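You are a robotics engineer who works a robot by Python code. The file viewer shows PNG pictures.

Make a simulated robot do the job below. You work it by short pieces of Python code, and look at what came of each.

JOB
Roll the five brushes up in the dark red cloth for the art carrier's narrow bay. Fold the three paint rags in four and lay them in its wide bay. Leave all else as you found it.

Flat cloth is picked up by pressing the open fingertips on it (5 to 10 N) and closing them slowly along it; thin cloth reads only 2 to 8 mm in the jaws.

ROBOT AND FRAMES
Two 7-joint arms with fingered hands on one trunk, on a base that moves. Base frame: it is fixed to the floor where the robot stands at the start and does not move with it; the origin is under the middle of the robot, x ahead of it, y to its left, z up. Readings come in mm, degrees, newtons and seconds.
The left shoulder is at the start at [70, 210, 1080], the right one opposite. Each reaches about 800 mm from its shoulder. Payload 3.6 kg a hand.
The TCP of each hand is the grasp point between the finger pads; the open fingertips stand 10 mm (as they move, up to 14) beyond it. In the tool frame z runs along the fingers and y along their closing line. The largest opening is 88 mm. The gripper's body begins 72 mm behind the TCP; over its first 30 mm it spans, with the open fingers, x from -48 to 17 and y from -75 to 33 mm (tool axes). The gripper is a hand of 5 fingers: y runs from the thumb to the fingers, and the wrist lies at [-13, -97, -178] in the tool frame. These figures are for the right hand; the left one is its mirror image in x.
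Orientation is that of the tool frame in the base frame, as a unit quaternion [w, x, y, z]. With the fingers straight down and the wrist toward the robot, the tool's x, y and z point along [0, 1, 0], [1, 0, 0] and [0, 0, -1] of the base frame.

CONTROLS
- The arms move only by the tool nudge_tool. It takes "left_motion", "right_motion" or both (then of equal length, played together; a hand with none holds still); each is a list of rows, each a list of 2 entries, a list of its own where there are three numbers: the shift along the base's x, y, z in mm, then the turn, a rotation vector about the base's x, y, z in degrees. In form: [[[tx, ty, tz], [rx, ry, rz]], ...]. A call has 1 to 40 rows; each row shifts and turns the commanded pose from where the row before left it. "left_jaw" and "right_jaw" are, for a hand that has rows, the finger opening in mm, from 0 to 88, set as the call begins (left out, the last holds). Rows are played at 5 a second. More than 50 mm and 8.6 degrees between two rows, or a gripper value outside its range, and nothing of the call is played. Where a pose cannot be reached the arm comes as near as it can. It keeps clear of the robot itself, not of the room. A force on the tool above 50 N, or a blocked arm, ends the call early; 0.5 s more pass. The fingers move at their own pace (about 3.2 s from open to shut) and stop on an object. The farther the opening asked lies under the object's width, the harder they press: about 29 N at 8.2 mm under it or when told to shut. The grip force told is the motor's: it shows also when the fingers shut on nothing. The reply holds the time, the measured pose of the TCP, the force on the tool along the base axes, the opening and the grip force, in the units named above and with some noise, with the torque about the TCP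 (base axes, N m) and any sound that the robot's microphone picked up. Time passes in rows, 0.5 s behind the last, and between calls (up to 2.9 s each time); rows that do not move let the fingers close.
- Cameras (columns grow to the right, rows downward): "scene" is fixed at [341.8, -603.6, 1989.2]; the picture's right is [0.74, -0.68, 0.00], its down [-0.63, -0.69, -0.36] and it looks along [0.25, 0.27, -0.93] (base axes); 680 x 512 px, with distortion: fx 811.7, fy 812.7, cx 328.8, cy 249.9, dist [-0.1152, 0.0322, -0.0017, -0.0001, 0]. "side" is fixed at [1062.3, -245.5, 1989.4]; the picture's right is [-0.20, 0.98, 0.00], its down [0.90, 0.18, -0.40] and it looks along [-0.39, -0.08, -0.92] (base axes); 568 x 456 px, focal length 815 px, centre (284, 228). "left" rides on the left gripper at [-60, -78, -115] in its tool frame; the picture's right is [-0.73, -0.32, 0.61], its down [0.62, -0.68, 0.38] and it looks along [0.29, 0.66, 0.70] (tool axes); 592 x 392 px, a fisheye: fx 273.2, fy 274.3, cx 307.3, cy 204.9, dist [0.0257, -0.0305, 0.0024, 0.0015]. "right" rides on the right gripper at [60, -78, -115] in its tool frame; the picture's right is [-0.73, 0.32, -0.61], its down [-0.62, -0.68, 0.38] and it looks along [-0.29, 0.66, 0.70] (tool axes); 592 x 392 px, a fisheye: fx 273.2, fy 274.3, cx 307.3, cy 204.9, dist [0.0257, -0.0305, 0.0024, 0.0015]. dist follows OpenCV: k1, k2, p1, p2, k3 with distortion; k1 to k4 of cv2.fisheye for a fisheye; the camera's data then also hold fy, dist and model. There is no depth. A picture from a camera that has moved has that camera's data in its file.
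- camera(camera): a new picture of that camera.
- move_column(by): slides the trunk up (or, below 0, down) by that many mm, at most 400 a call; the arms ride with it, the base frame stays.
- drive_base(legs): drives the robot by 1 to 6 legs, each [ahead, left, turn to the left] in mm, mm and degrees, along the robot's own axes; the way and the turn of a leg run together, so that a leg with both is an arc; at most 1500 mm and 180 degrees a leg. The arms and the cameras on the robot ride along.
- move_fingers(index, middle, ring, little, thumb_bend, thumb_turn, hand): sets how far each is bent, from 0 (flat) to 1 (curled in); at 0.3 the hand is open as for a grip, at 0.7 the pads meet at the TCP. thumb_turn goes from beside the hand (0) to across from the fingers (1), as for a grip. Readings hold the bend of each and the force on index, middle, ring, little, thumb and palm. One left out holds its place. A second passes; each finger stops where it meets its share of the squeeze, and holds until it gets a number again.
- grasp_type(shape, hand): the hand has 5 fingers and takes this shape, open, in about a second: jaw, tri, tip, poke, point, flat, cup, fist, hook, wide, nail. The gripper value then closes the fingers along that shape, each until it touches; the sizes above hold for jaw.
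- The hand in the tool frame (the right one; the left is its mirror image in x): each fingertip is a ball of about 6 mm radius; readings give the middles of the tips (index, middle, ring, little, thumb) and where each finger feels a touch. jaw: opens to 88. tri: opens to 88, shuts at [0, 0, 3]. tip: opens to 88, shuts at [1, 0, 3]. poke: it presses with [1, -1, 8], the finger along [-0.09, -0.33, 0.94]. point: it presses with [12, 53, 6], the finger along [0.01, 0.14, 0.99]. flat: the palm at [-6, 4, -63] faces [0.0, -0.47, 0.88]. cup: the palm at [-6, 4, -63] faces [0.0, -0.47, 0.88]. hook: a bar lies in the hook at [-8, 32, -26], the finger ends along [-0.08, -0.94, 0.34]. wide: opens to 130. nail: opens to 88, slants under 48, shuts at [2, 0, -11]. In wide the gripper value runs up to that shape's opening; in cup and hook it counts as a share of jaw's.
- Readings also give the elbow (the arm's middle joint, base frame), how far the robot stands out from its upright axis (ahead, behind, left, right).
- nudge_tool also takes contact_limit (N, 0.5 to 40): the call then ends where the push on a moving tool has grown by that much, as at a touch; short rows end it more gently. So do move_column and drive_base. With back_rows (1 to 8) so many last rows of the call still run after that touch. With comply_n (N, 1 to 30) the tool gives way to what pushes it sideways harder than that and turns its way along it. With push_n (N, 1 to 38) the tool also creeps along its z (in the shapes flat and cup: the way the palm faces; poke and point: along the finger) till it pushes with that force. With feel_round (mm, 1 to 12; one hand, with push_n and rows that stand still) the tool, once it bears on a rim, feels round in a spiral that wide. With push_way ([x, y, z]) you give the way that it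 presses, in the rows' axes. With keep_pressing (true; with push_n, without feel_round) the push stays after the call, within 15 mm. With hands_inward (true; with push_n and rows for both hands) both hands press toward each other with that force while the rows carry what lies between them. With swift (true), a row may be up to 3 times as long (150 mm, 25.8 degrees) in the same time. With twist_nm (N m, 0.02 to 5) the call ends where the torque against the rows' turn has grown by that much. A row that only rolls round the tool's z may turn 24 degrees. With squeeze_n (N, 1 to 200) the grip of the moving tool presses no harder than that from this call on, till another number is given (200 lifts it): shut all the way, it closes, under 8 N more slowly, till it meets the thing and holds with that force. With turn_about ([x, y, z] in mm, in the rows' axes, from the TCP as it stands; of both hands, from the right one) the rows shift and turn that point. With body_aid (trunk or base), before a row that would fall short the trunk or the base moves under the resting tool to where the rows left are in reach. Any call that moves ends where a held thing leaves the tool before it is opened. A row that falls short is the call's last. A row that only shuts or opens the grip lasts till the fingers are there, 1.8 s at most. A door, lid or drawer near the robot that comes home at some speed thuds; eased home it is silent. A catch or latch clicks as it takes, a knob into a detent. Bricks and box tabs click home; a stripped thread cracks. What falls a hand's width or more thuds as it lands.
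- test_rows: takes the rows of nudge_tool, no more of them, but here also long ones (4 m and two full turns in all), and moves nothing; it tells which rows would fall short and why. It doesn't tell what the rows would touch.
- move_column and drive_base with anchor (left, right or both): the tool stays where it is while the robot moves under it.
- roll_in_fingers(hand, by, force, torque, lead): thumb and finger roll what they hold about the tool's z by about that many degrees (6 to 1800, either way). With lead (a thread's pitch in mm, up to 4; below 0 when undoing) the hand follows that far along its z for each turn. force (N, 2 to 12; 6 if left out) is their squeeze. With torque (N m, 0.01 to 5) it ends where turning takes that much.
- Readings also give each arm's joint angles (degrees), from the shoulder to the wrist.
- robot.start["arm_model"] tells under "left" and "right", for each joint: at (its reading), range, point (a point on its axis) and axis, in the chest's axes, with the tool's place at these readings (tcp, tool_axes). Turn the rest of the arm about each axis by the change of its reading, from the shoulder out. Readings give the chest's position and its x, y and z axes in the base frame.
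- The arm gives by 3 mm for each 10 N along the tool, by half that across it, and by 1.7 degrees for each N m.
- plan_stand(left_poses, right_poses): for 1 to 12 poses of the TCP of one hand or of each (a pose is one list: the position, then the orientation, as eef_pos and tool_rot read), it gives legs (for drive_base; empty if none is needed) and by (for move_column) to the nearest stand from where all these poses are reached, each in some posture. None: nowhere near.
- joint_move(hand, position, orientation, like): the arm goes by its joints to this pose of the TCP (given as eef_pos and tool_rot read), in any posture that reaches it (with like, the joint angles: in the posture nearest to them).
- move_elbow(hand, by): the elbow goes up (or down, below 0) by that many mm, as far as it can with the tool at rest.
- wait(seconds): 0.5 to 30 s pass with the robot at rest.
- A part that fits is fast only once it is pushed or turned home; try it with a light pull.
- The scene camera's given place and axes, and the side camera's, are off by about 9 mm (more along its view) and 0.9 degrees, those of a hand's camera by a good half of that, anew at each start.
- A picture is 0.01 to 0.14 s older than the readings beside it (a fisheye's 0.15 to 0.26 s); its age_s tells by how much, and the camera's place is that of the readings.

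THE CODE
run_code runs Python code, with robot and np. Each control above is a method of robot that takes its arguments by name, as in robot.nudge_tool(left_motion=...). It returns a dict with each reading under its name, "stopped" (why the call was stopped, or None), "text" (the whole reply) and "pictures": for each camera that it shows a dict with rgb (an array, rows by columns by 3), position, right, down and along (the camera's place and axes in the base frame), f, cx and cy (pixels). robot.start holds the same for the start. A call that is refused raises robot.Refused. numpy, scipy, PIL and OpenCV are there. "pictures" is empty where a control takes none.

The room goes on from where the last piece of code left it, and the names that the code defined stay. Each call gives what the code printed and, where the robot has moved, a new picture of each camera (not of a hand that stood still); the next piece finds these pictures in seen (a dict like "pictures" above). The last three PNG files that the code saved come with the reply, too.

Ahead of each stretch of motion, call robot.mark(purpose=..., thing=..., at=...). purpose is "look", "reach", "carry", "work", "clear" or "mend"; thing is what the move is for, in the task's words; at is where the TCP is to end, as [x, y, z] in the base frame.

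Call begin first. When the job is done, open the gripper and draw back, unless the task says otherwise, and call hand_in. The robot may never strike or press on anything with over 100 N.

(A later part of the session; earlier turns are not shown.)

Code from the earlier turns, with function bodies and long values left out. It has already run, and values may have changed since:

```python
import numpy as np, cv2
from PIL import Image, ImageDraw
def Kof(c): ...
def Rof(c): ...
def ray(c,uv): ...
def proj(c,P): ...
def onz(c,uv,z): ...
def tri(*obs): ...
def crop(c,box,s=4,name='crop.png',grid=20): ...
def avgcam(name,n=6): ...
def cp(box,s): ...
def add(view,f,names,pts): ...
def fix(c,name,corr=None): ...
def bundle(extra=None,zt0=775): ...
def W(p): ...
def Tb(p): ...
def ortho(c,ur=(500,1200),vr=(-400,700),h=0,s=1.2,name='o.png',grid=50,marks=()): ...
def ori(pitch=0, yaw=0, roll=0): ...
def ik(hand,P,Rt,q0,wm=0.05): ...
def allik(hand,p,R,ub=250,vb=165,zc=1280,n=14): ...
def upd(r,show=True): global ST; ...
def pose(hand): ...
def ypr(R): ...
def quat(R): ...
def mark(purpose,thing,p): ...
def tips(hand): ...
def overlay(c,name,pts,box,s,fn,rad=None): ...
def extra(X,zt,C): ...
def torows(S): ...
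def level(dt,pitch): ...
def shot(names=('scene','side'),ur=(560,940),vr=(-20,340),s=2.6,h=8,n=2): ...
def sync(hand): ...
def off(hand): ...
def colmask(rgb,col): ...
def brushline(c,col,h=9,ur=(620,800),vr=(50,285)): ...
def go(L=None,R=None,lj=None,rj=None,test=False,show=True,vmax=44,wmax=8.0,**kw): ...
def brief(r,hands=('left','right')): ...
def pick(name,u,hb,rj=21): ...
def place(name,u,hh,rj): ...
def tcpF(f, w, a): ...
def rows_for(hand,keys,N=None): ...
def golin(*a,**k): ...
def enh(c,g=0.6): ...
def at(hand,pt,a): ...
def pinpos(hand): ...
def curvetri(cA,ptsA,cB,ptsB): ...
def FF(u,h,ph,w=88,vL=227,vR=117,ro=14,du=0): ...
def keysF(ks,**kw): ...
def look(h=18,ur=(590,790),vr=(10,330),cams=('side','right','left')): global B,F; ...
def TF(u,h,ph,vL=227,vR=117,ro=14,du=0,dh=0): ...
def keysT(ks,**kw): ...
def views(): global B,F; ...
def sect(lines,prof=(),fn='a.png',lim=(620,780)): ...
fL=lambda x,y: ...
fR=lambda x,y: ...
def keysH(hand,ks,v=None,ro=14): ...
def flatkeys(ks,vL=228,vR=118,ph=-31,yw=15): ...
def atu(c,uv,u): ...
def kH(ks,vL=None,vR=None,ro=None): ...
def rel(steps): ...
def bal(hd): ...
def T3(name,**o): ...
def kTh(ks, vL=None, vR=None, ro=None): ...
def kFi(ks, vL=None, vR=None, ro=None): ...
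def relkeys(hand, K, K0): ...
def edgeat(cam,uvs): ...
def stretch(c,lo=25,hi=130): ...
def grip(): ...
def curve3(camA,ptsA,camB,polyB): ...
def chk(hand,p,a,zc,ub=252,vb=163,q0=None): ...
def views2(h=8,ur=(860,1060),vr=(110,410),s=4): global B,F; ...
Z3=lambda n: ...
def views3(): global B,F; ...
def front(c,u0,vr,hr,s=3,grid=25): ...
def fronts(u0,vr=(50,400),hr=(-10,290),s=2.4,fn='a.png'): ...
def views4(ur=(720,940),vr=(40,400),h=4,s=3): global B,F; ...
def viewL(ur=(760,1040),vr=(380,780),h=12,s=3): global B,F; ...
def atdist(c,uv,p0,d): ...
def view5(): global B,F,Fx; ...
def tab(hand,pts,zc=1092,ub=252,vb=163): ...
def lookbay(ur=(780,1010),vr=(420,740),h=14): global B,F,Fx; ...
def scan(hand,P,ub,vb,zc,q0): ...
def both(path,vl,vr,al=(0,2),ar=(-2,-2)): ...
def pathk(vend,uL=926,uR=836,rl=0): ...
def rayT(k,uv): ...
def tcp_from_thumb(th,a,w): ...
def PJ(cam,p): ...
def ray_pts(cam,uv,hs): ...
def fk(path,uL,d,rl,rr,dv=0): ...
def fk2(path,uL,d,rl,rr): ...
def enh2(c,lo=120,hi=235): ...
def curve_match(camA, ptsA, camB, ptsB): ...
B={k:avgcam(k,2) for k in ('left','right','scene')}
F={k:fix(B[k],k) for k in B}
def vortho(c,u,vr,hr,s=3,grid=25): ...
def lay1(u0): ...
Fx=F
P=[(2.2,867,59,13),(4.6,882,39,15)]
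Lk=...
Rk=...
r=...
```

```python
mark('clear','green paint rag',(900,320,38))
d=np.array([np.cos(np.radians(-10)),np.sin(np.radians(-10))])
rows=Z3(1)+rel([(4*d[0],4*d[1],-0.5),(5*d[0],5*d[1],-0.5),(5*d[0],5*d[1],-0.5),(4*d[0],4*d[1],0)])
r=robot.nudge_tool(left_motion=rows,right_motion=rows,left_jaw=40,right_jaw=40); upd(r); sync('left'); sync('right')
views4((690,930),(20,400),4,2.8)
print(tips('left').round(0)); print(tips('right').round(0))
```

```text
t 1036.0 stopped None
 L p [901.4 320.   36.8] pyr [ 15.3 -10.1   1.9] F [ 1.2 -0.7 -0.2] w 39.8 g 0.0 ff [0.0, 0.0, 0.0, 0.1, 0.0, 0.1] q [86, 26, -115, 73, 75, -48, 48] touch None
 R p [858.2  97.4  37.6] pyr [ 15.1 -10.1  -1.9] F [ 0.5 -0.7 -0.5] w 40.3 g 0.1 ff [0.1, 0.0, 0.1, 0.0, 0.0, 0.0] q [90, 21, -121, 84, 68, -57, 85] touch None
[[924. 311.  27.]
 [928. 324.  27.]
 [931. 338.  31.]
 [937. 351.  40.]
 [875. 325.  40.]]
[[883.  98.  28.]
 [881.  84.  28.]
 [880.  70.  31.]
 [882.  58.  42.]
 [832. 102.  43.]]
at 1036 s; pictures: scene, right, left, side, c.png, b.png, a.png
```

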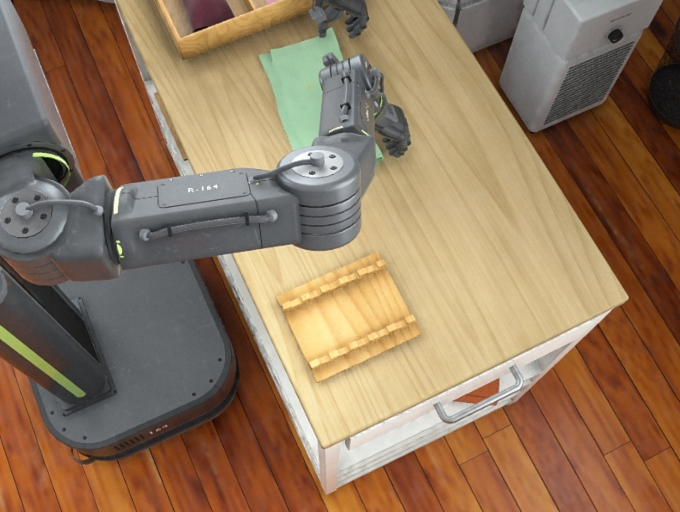

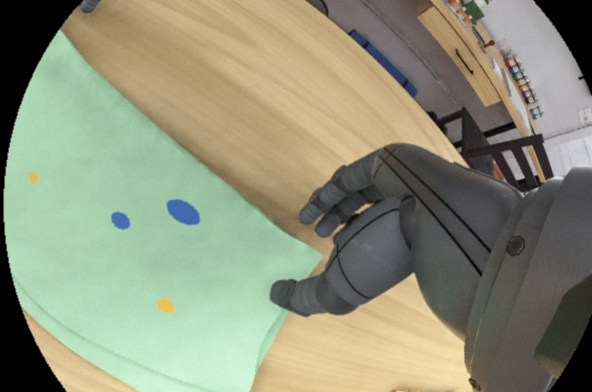

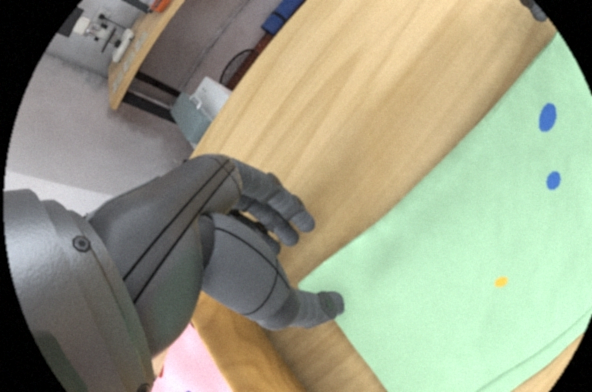

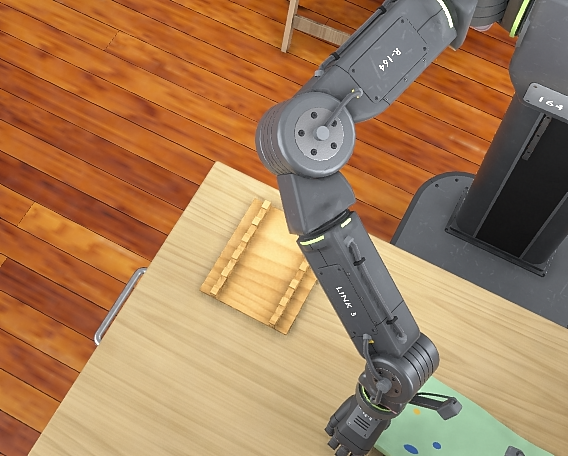

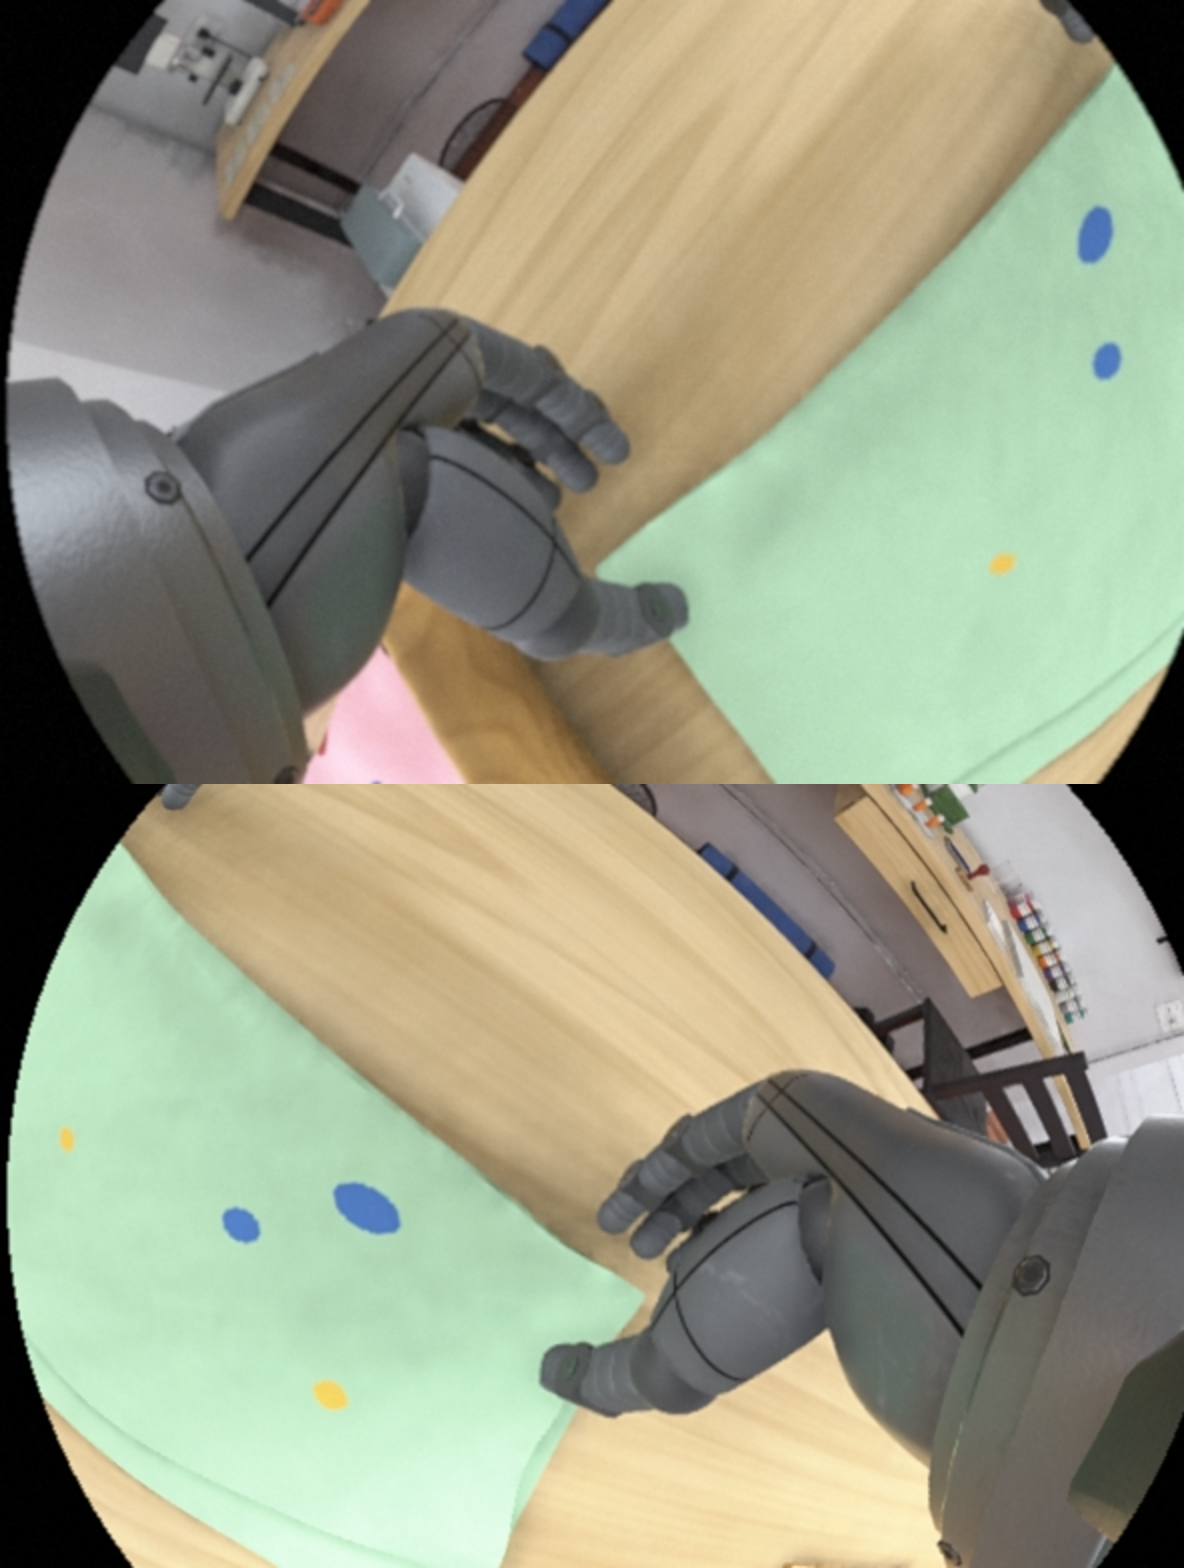

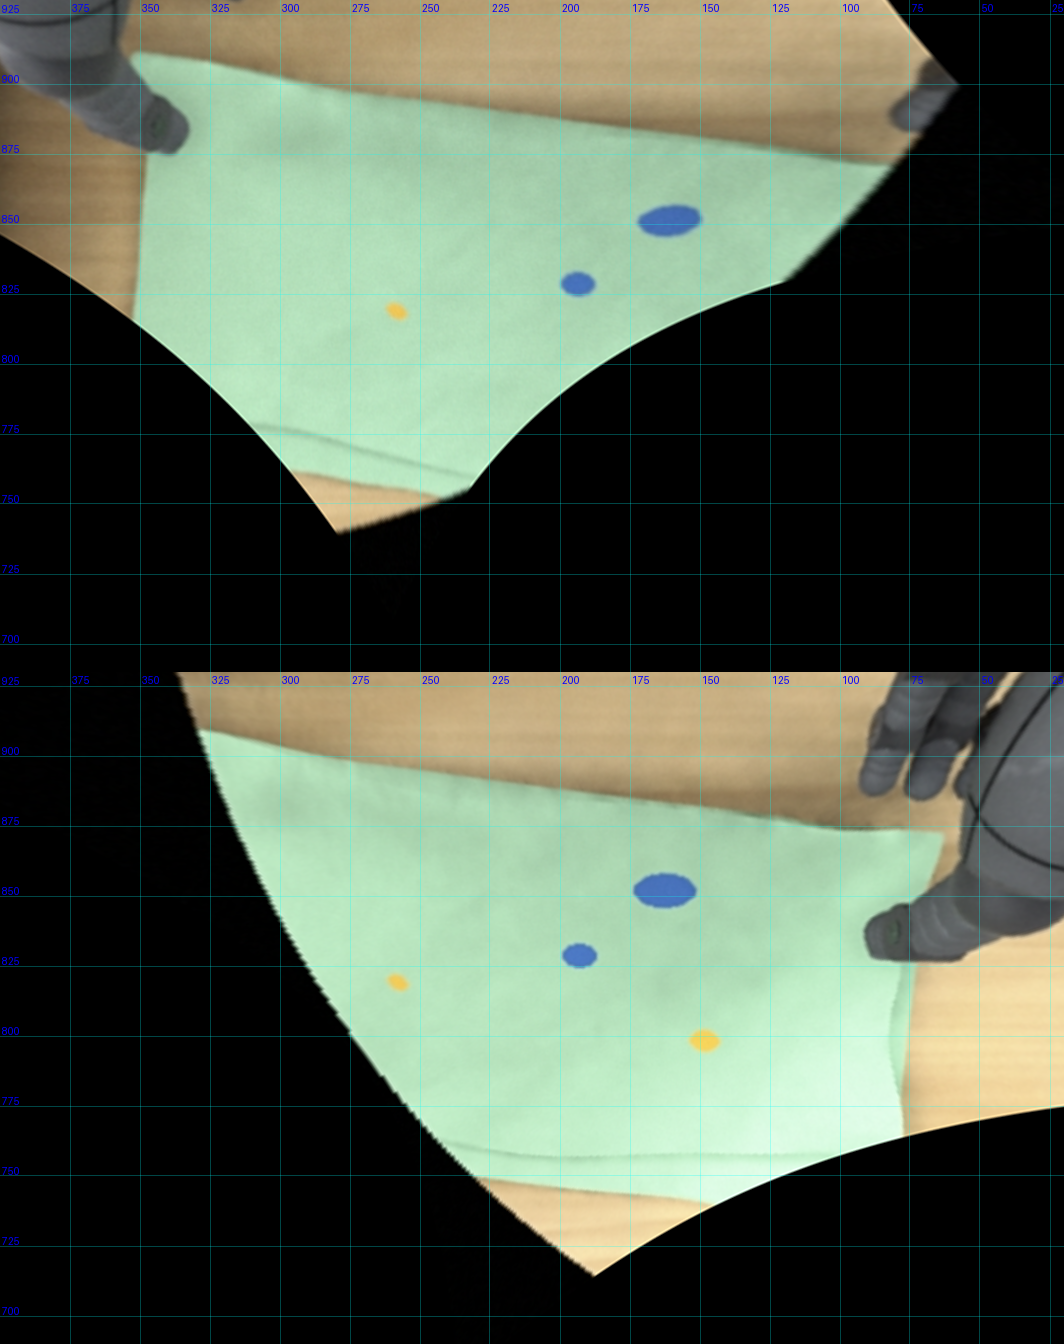

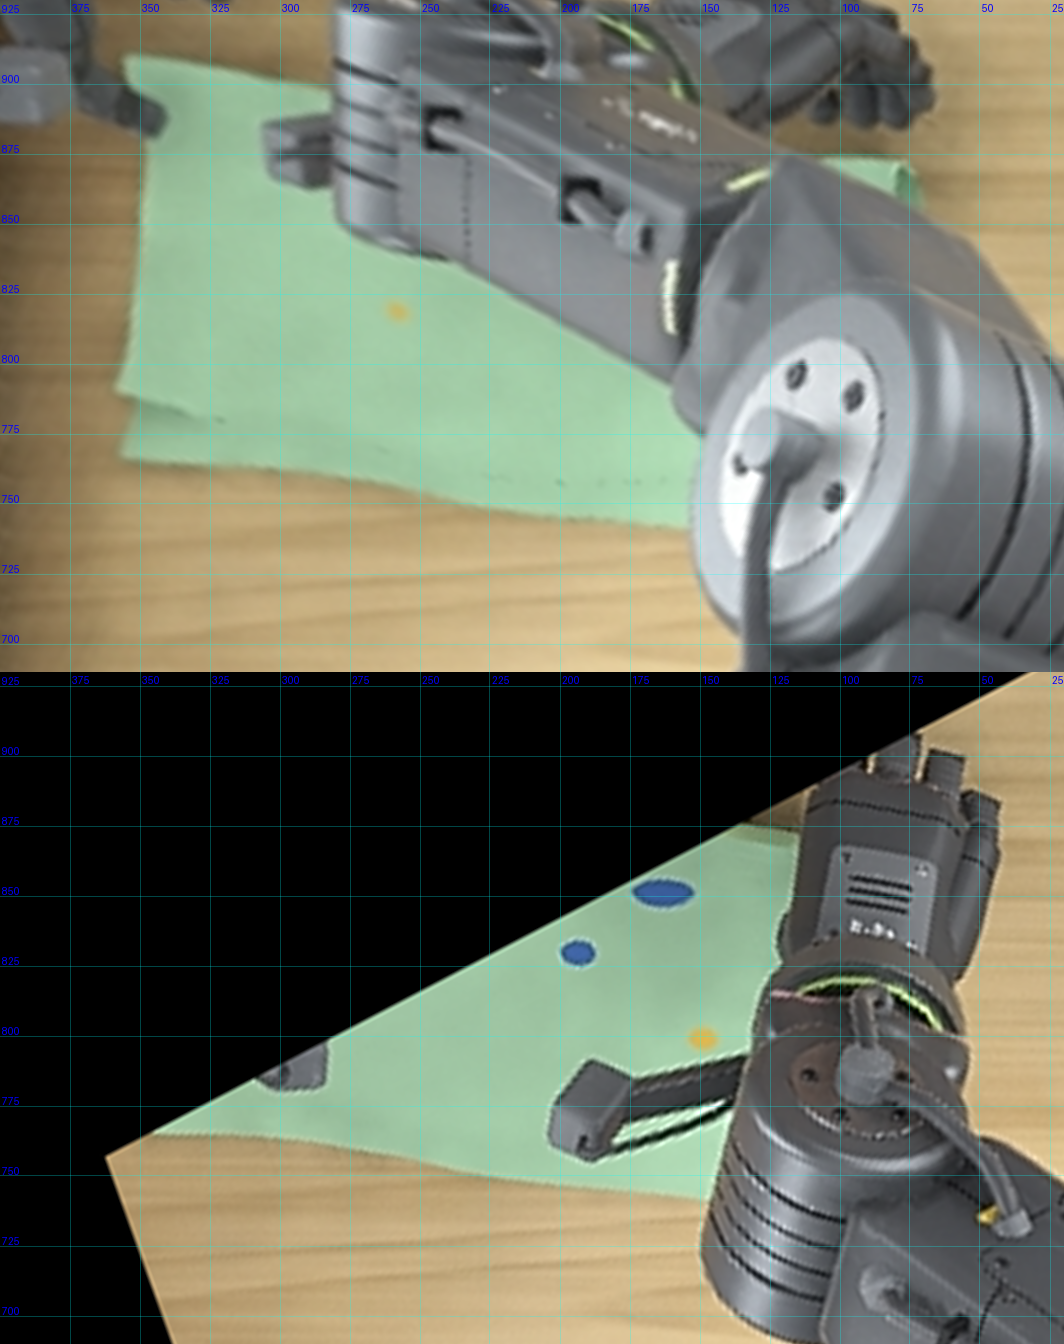

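```python
mark('reach','green paint rag',(869,209,27))
Lk=[(2,(900,319,66),(12,-14,1)),(6,(888,296,88),(5,-42,0)),(11,(875,243,64),(0,-80,0)),(14.5,(869.5,211,38),(-1,-95,0)),(16,(869,209,27),(-1,-96.5,0))]
Rk=[(2,(856,99,68),(12,-4,-1)),(6,(828,128,100),(5,26,0)),(11,(790,175,102),(0,64,0)),(16,(783,217,90),(0,83.5,0))]
r=go(L=Lk,R=Rk,test=True)
if 'every row' in r['text']:
    r=go(L=Lk,R=Rk,lj=60,rj=62)
    views4((690,930),(20,400),4,2.8)
    print(tips('left').round(0)); print(tips('right').round(0))
```

```text
18 every row is in reach
left fingertips at the last pose, as now bent (base frame): [[877.0, -80.0, 820.0], [889.0, -86.0, 820.0], [902.0, -92.0, 824.0], [913.0, -98.0, 834.0], [903.0, -34.0, 819.0]]
right fingertips at the last pose, as now bent (base frame): [[818.0, 0.0, 883.0], [831.0, -6.0, 883.0], [844.0, -10.0, 886.0], [855.0, -14.0, 896.0], [801.0, -50.0, 884.0]]
t 1040.0 stopped None
 L p [869.1 209.2  27.2] pyr [ -1.3 -96.6  -0.1] F [ 0.7 -0.7  1.4] w 60.0 g 0.1 ff [0.1, 0.0, 0.0, 0.0, 0.1, 0.0] q [71, 16, -91, 52, 118, -58, -76] touch None
 R p [783.2 216.7  90.4] pyr [-0.1 83.6 -0.1] F [ 0.6 -0.5 -0.4] w 61.9 g 0.1 ff [0.0, 0.0, 0.0, 0.0, 0.1, 0.0] q [90, 24, -113, 93, 105, -32, -26] touch None
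[[860. 174.  25.]
 [874. 173.  25.]
 [888. 170.  28.]
 [900. 168.  39.]
 [873. 246.  23.]]
[[783. 254.  87.]
 [797. 253.  88.]
 [811. 251.  90.]
 [822. 250. 102.]
 [779. 179.  87.]]
at 1040 s; pictures: scene, right, left, side, c.png, b.png, a.png
```

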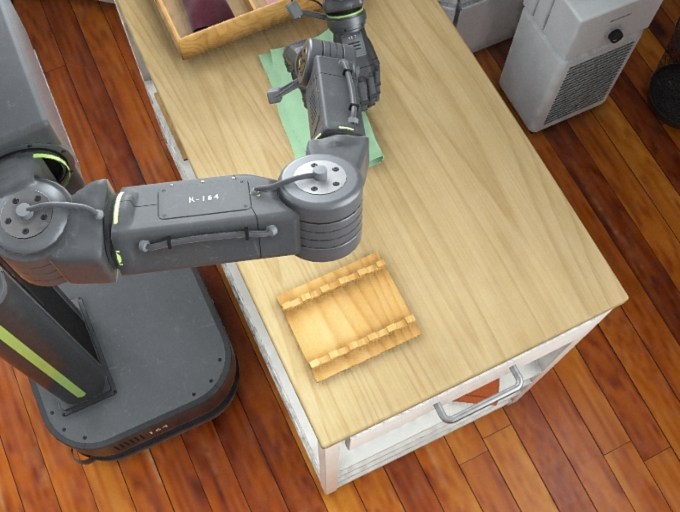

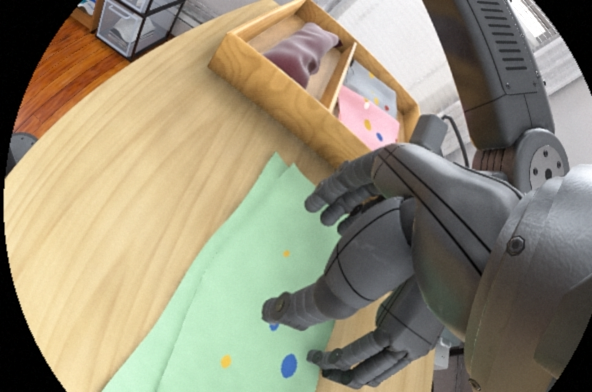

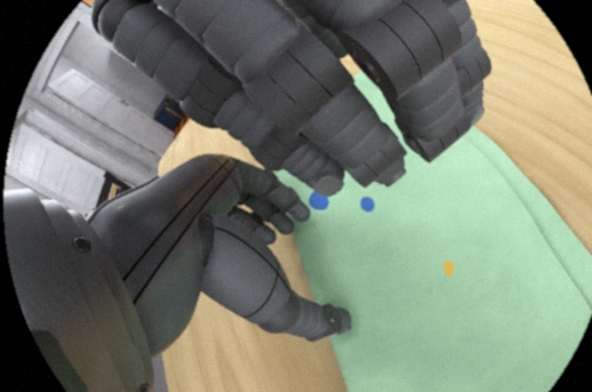

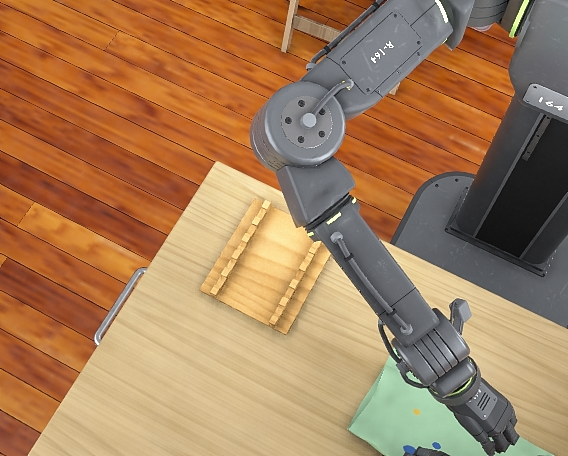

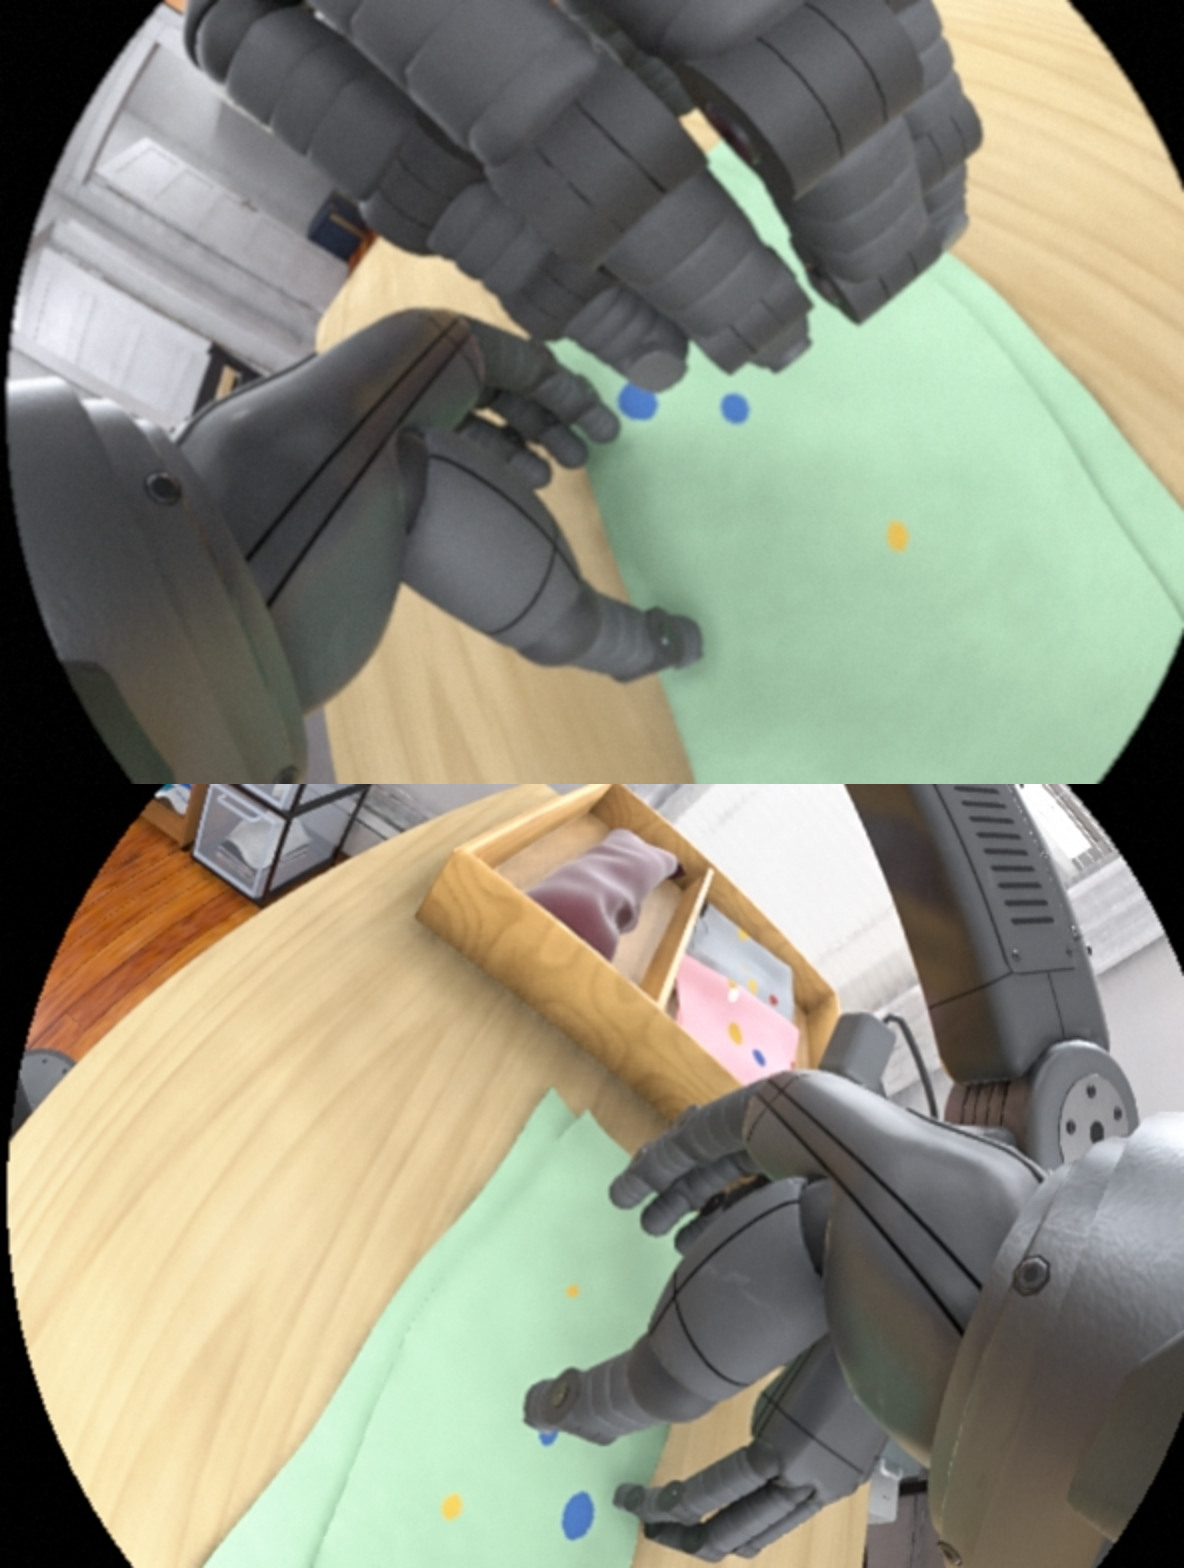

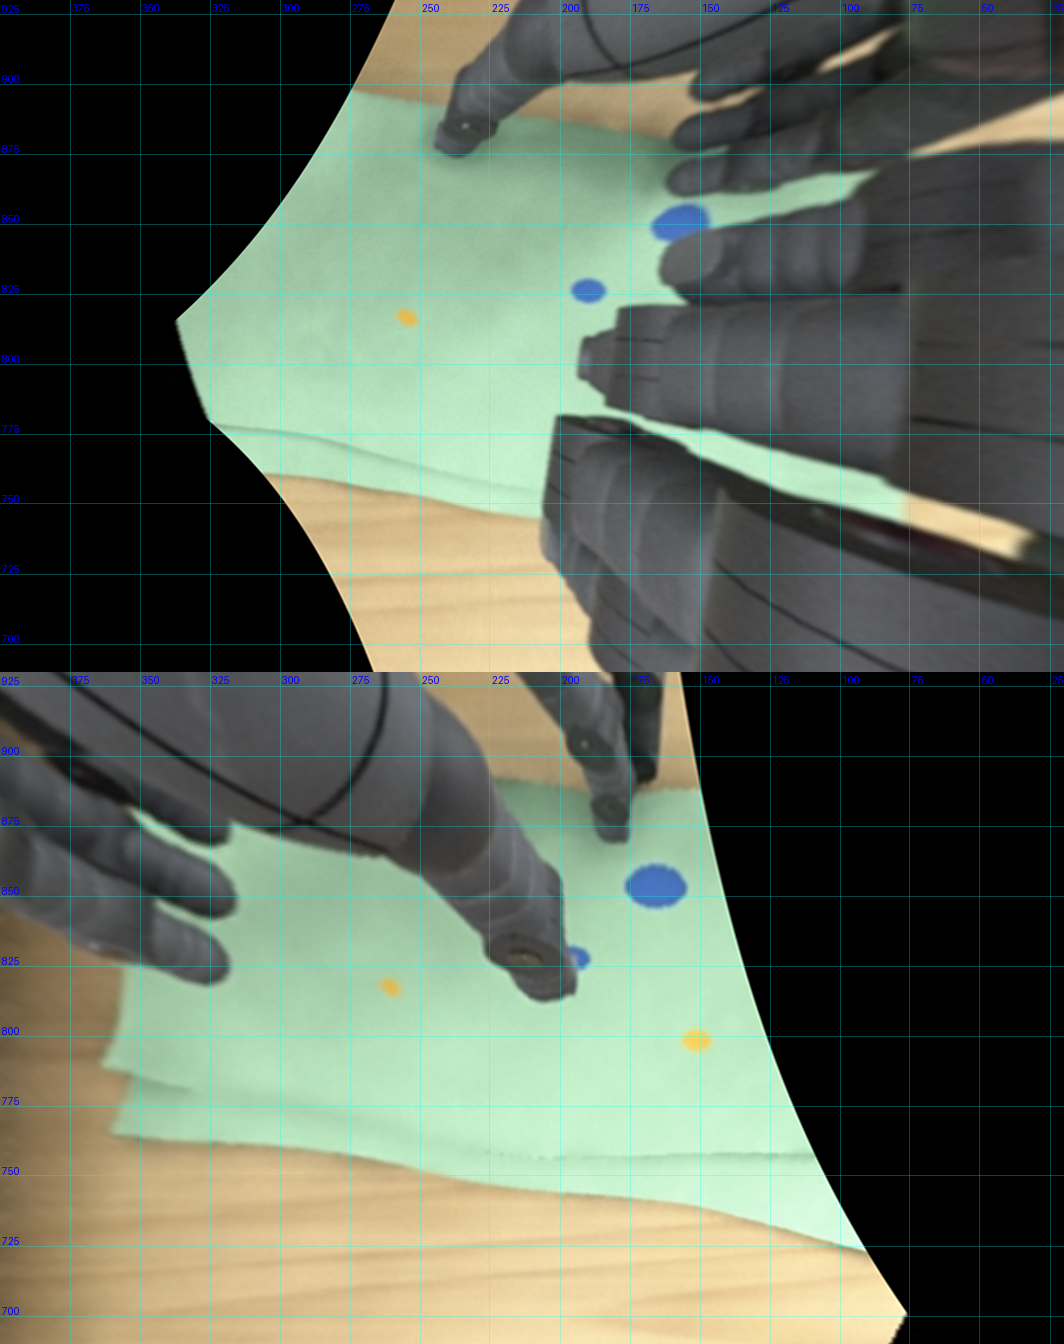

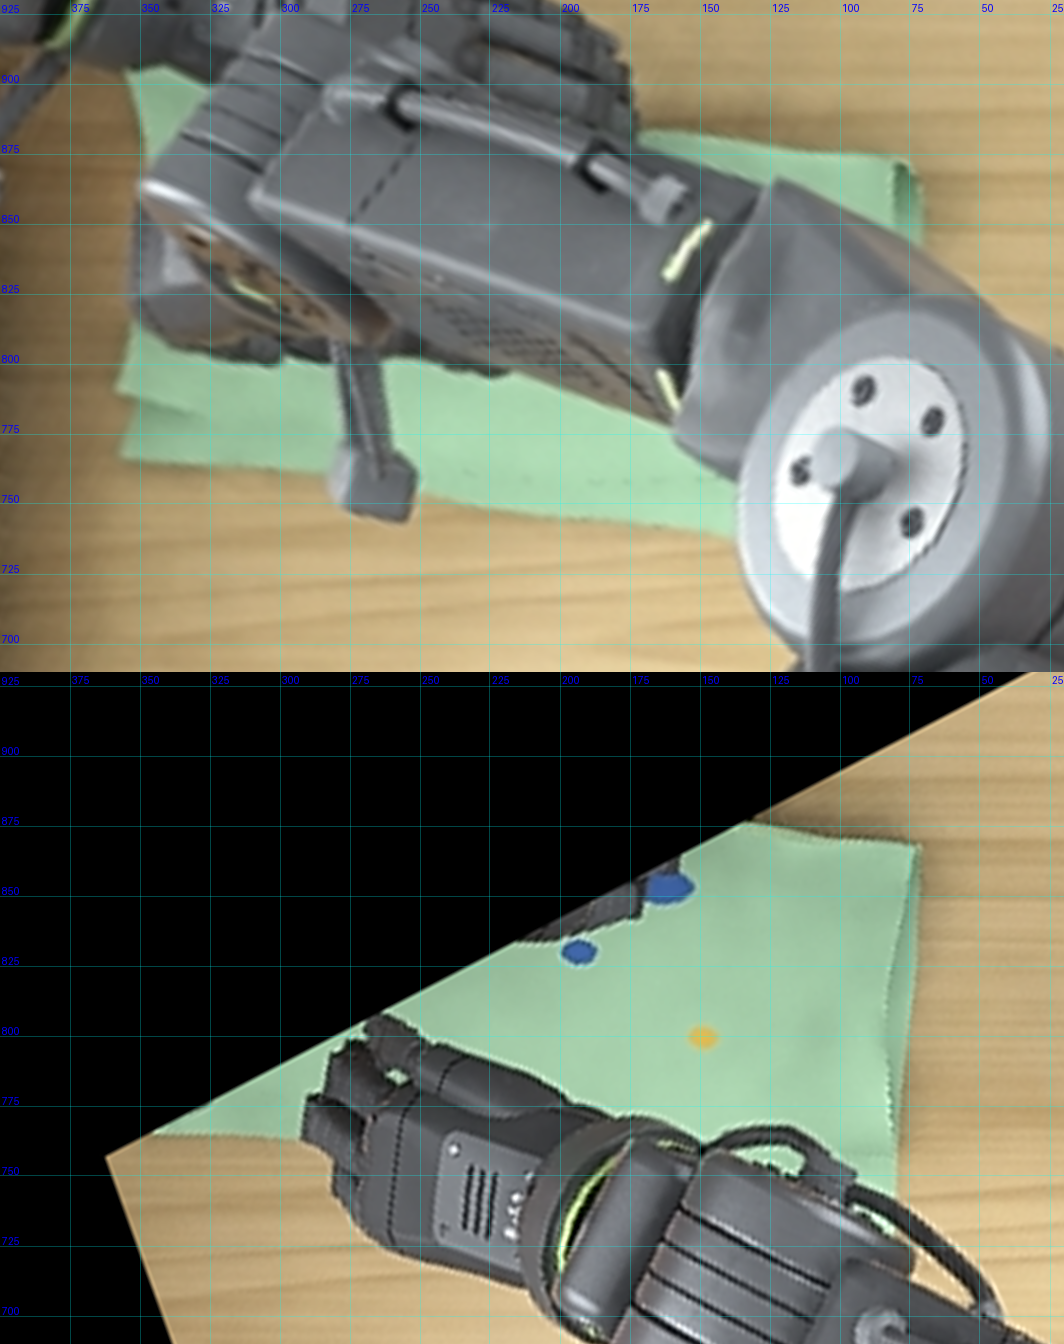

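```python
mark('reach','green paint rag',(866,209,16))
r=go(L=[(1.5,(866.5,209,23),(-0.6,-96.5,0)),(2.5,(866.5,209,19),(-0.5,-96.5,0))],lj=60,show=False)
r=robot.nudge_tool(left_motion=Z3(6),left_jaw=60,push_n=7,push_way=[0,0,-1]); upd(r); sync('left')
print(tips('left').round(1))
```

```text
t 1042.4 stopped None
 L p [866.6 208.8  15.7] pyr [ -0.8 -96.6   0.1] F [ 1.  -0.4  4.4] w 60.2 g 0.0 ff [0.0, 0.0, 0.1, 0.1, 0.1, 0.0] q [69, 15, -91, 51, 117, -57, -76] touch None
 R p [782.9 216.9  90.6] pyr [-0.1 83.6 -0.1] F [ 0.7 -0.6  0.1] w 61.9 g 0.0 ff [0.0, 0.1, 0.0, 0.0, 0.0, 0.0] q [90, 24, -113, 93, 105, -32, -26] touch None
[[857.1 174.   13.2]
 [871.6 172.   12.7]
 [885.2 169.3  16. ]
 [897.7 167.8  27.3]
 [870.4 245.6  12.1]]
at 1042 s; pictures: scene, left, side
```

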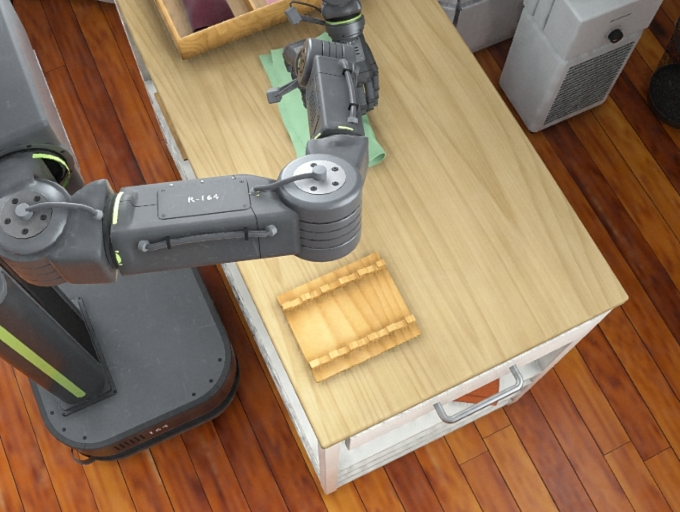

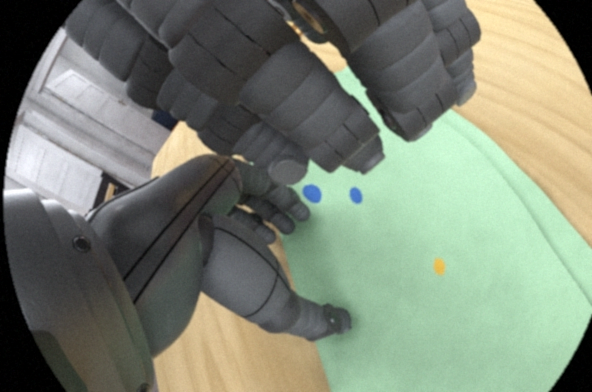

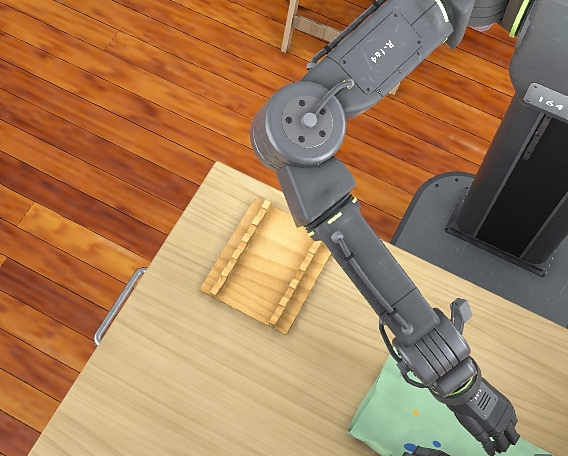

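```python
def ends(fn='a.png',ur=(700,930)):
    global B,F,Fx
    B={k:avgcam(k,3) for k in ('left','right','scene','side')}; F={k:fix(B[k],k) for k in B}; Fx=F
    a=[ortho(F[k],ur,(40,390),4,3,None,25) for k in ('scene','side')]
    im=Image.new('RGB',(a[0].width,a[0].height*2)); im.paste(a[0],(0,0)); im.paste(a[1],(0,a[0].height)); im.save(fn)
ends('b.png')
mark('work','green paint rag',(866,209,15))
r=robot.nudge_tool(left_motion=Z3(5),left_jaw=36,push_n=7.5,push_way=[0,0,-1]); upd(r); sync('left')
print(tips('left').round(1))
ends('a.png')
Image.fromarray(enh(B['left'],.9)['rgb']).resize((1184,784),Image.BICUBIC).save('c.png')
```

```text
t 1045.3 stopped None
 L p [866.6 207.9  15. ] pyr [ -1.  -96.6   0.1] F [ 1.6 -2.   9.4] w 14.9 g 0.6 ff [0.0, 0.0, 0.0, 0.0, 0.0, 0.1] q [69, 15, -91, 51, 117, -57, -76] touch None
 R p [782.8 216.7  90.7] pyr [-0.1 83.6 -0.1] F [ 0.6 -0.8  0. ] w 61.9 g 0.0 ff [0.1, 0.0, 0.0, 0.0, 0.1, 0.0] q [90, 24, -113, 93, 105, -32, -26] touch None
[[862.1 199.3  12.2]
 [874.1 196.8  12.6]
 [888.9 200.   15. ]
 [900.5 195.7  25.2]
 [867.3 220.   14. ]]
at 1045 s; pictures: scene, left, side, b.png, a.png, c.png
```

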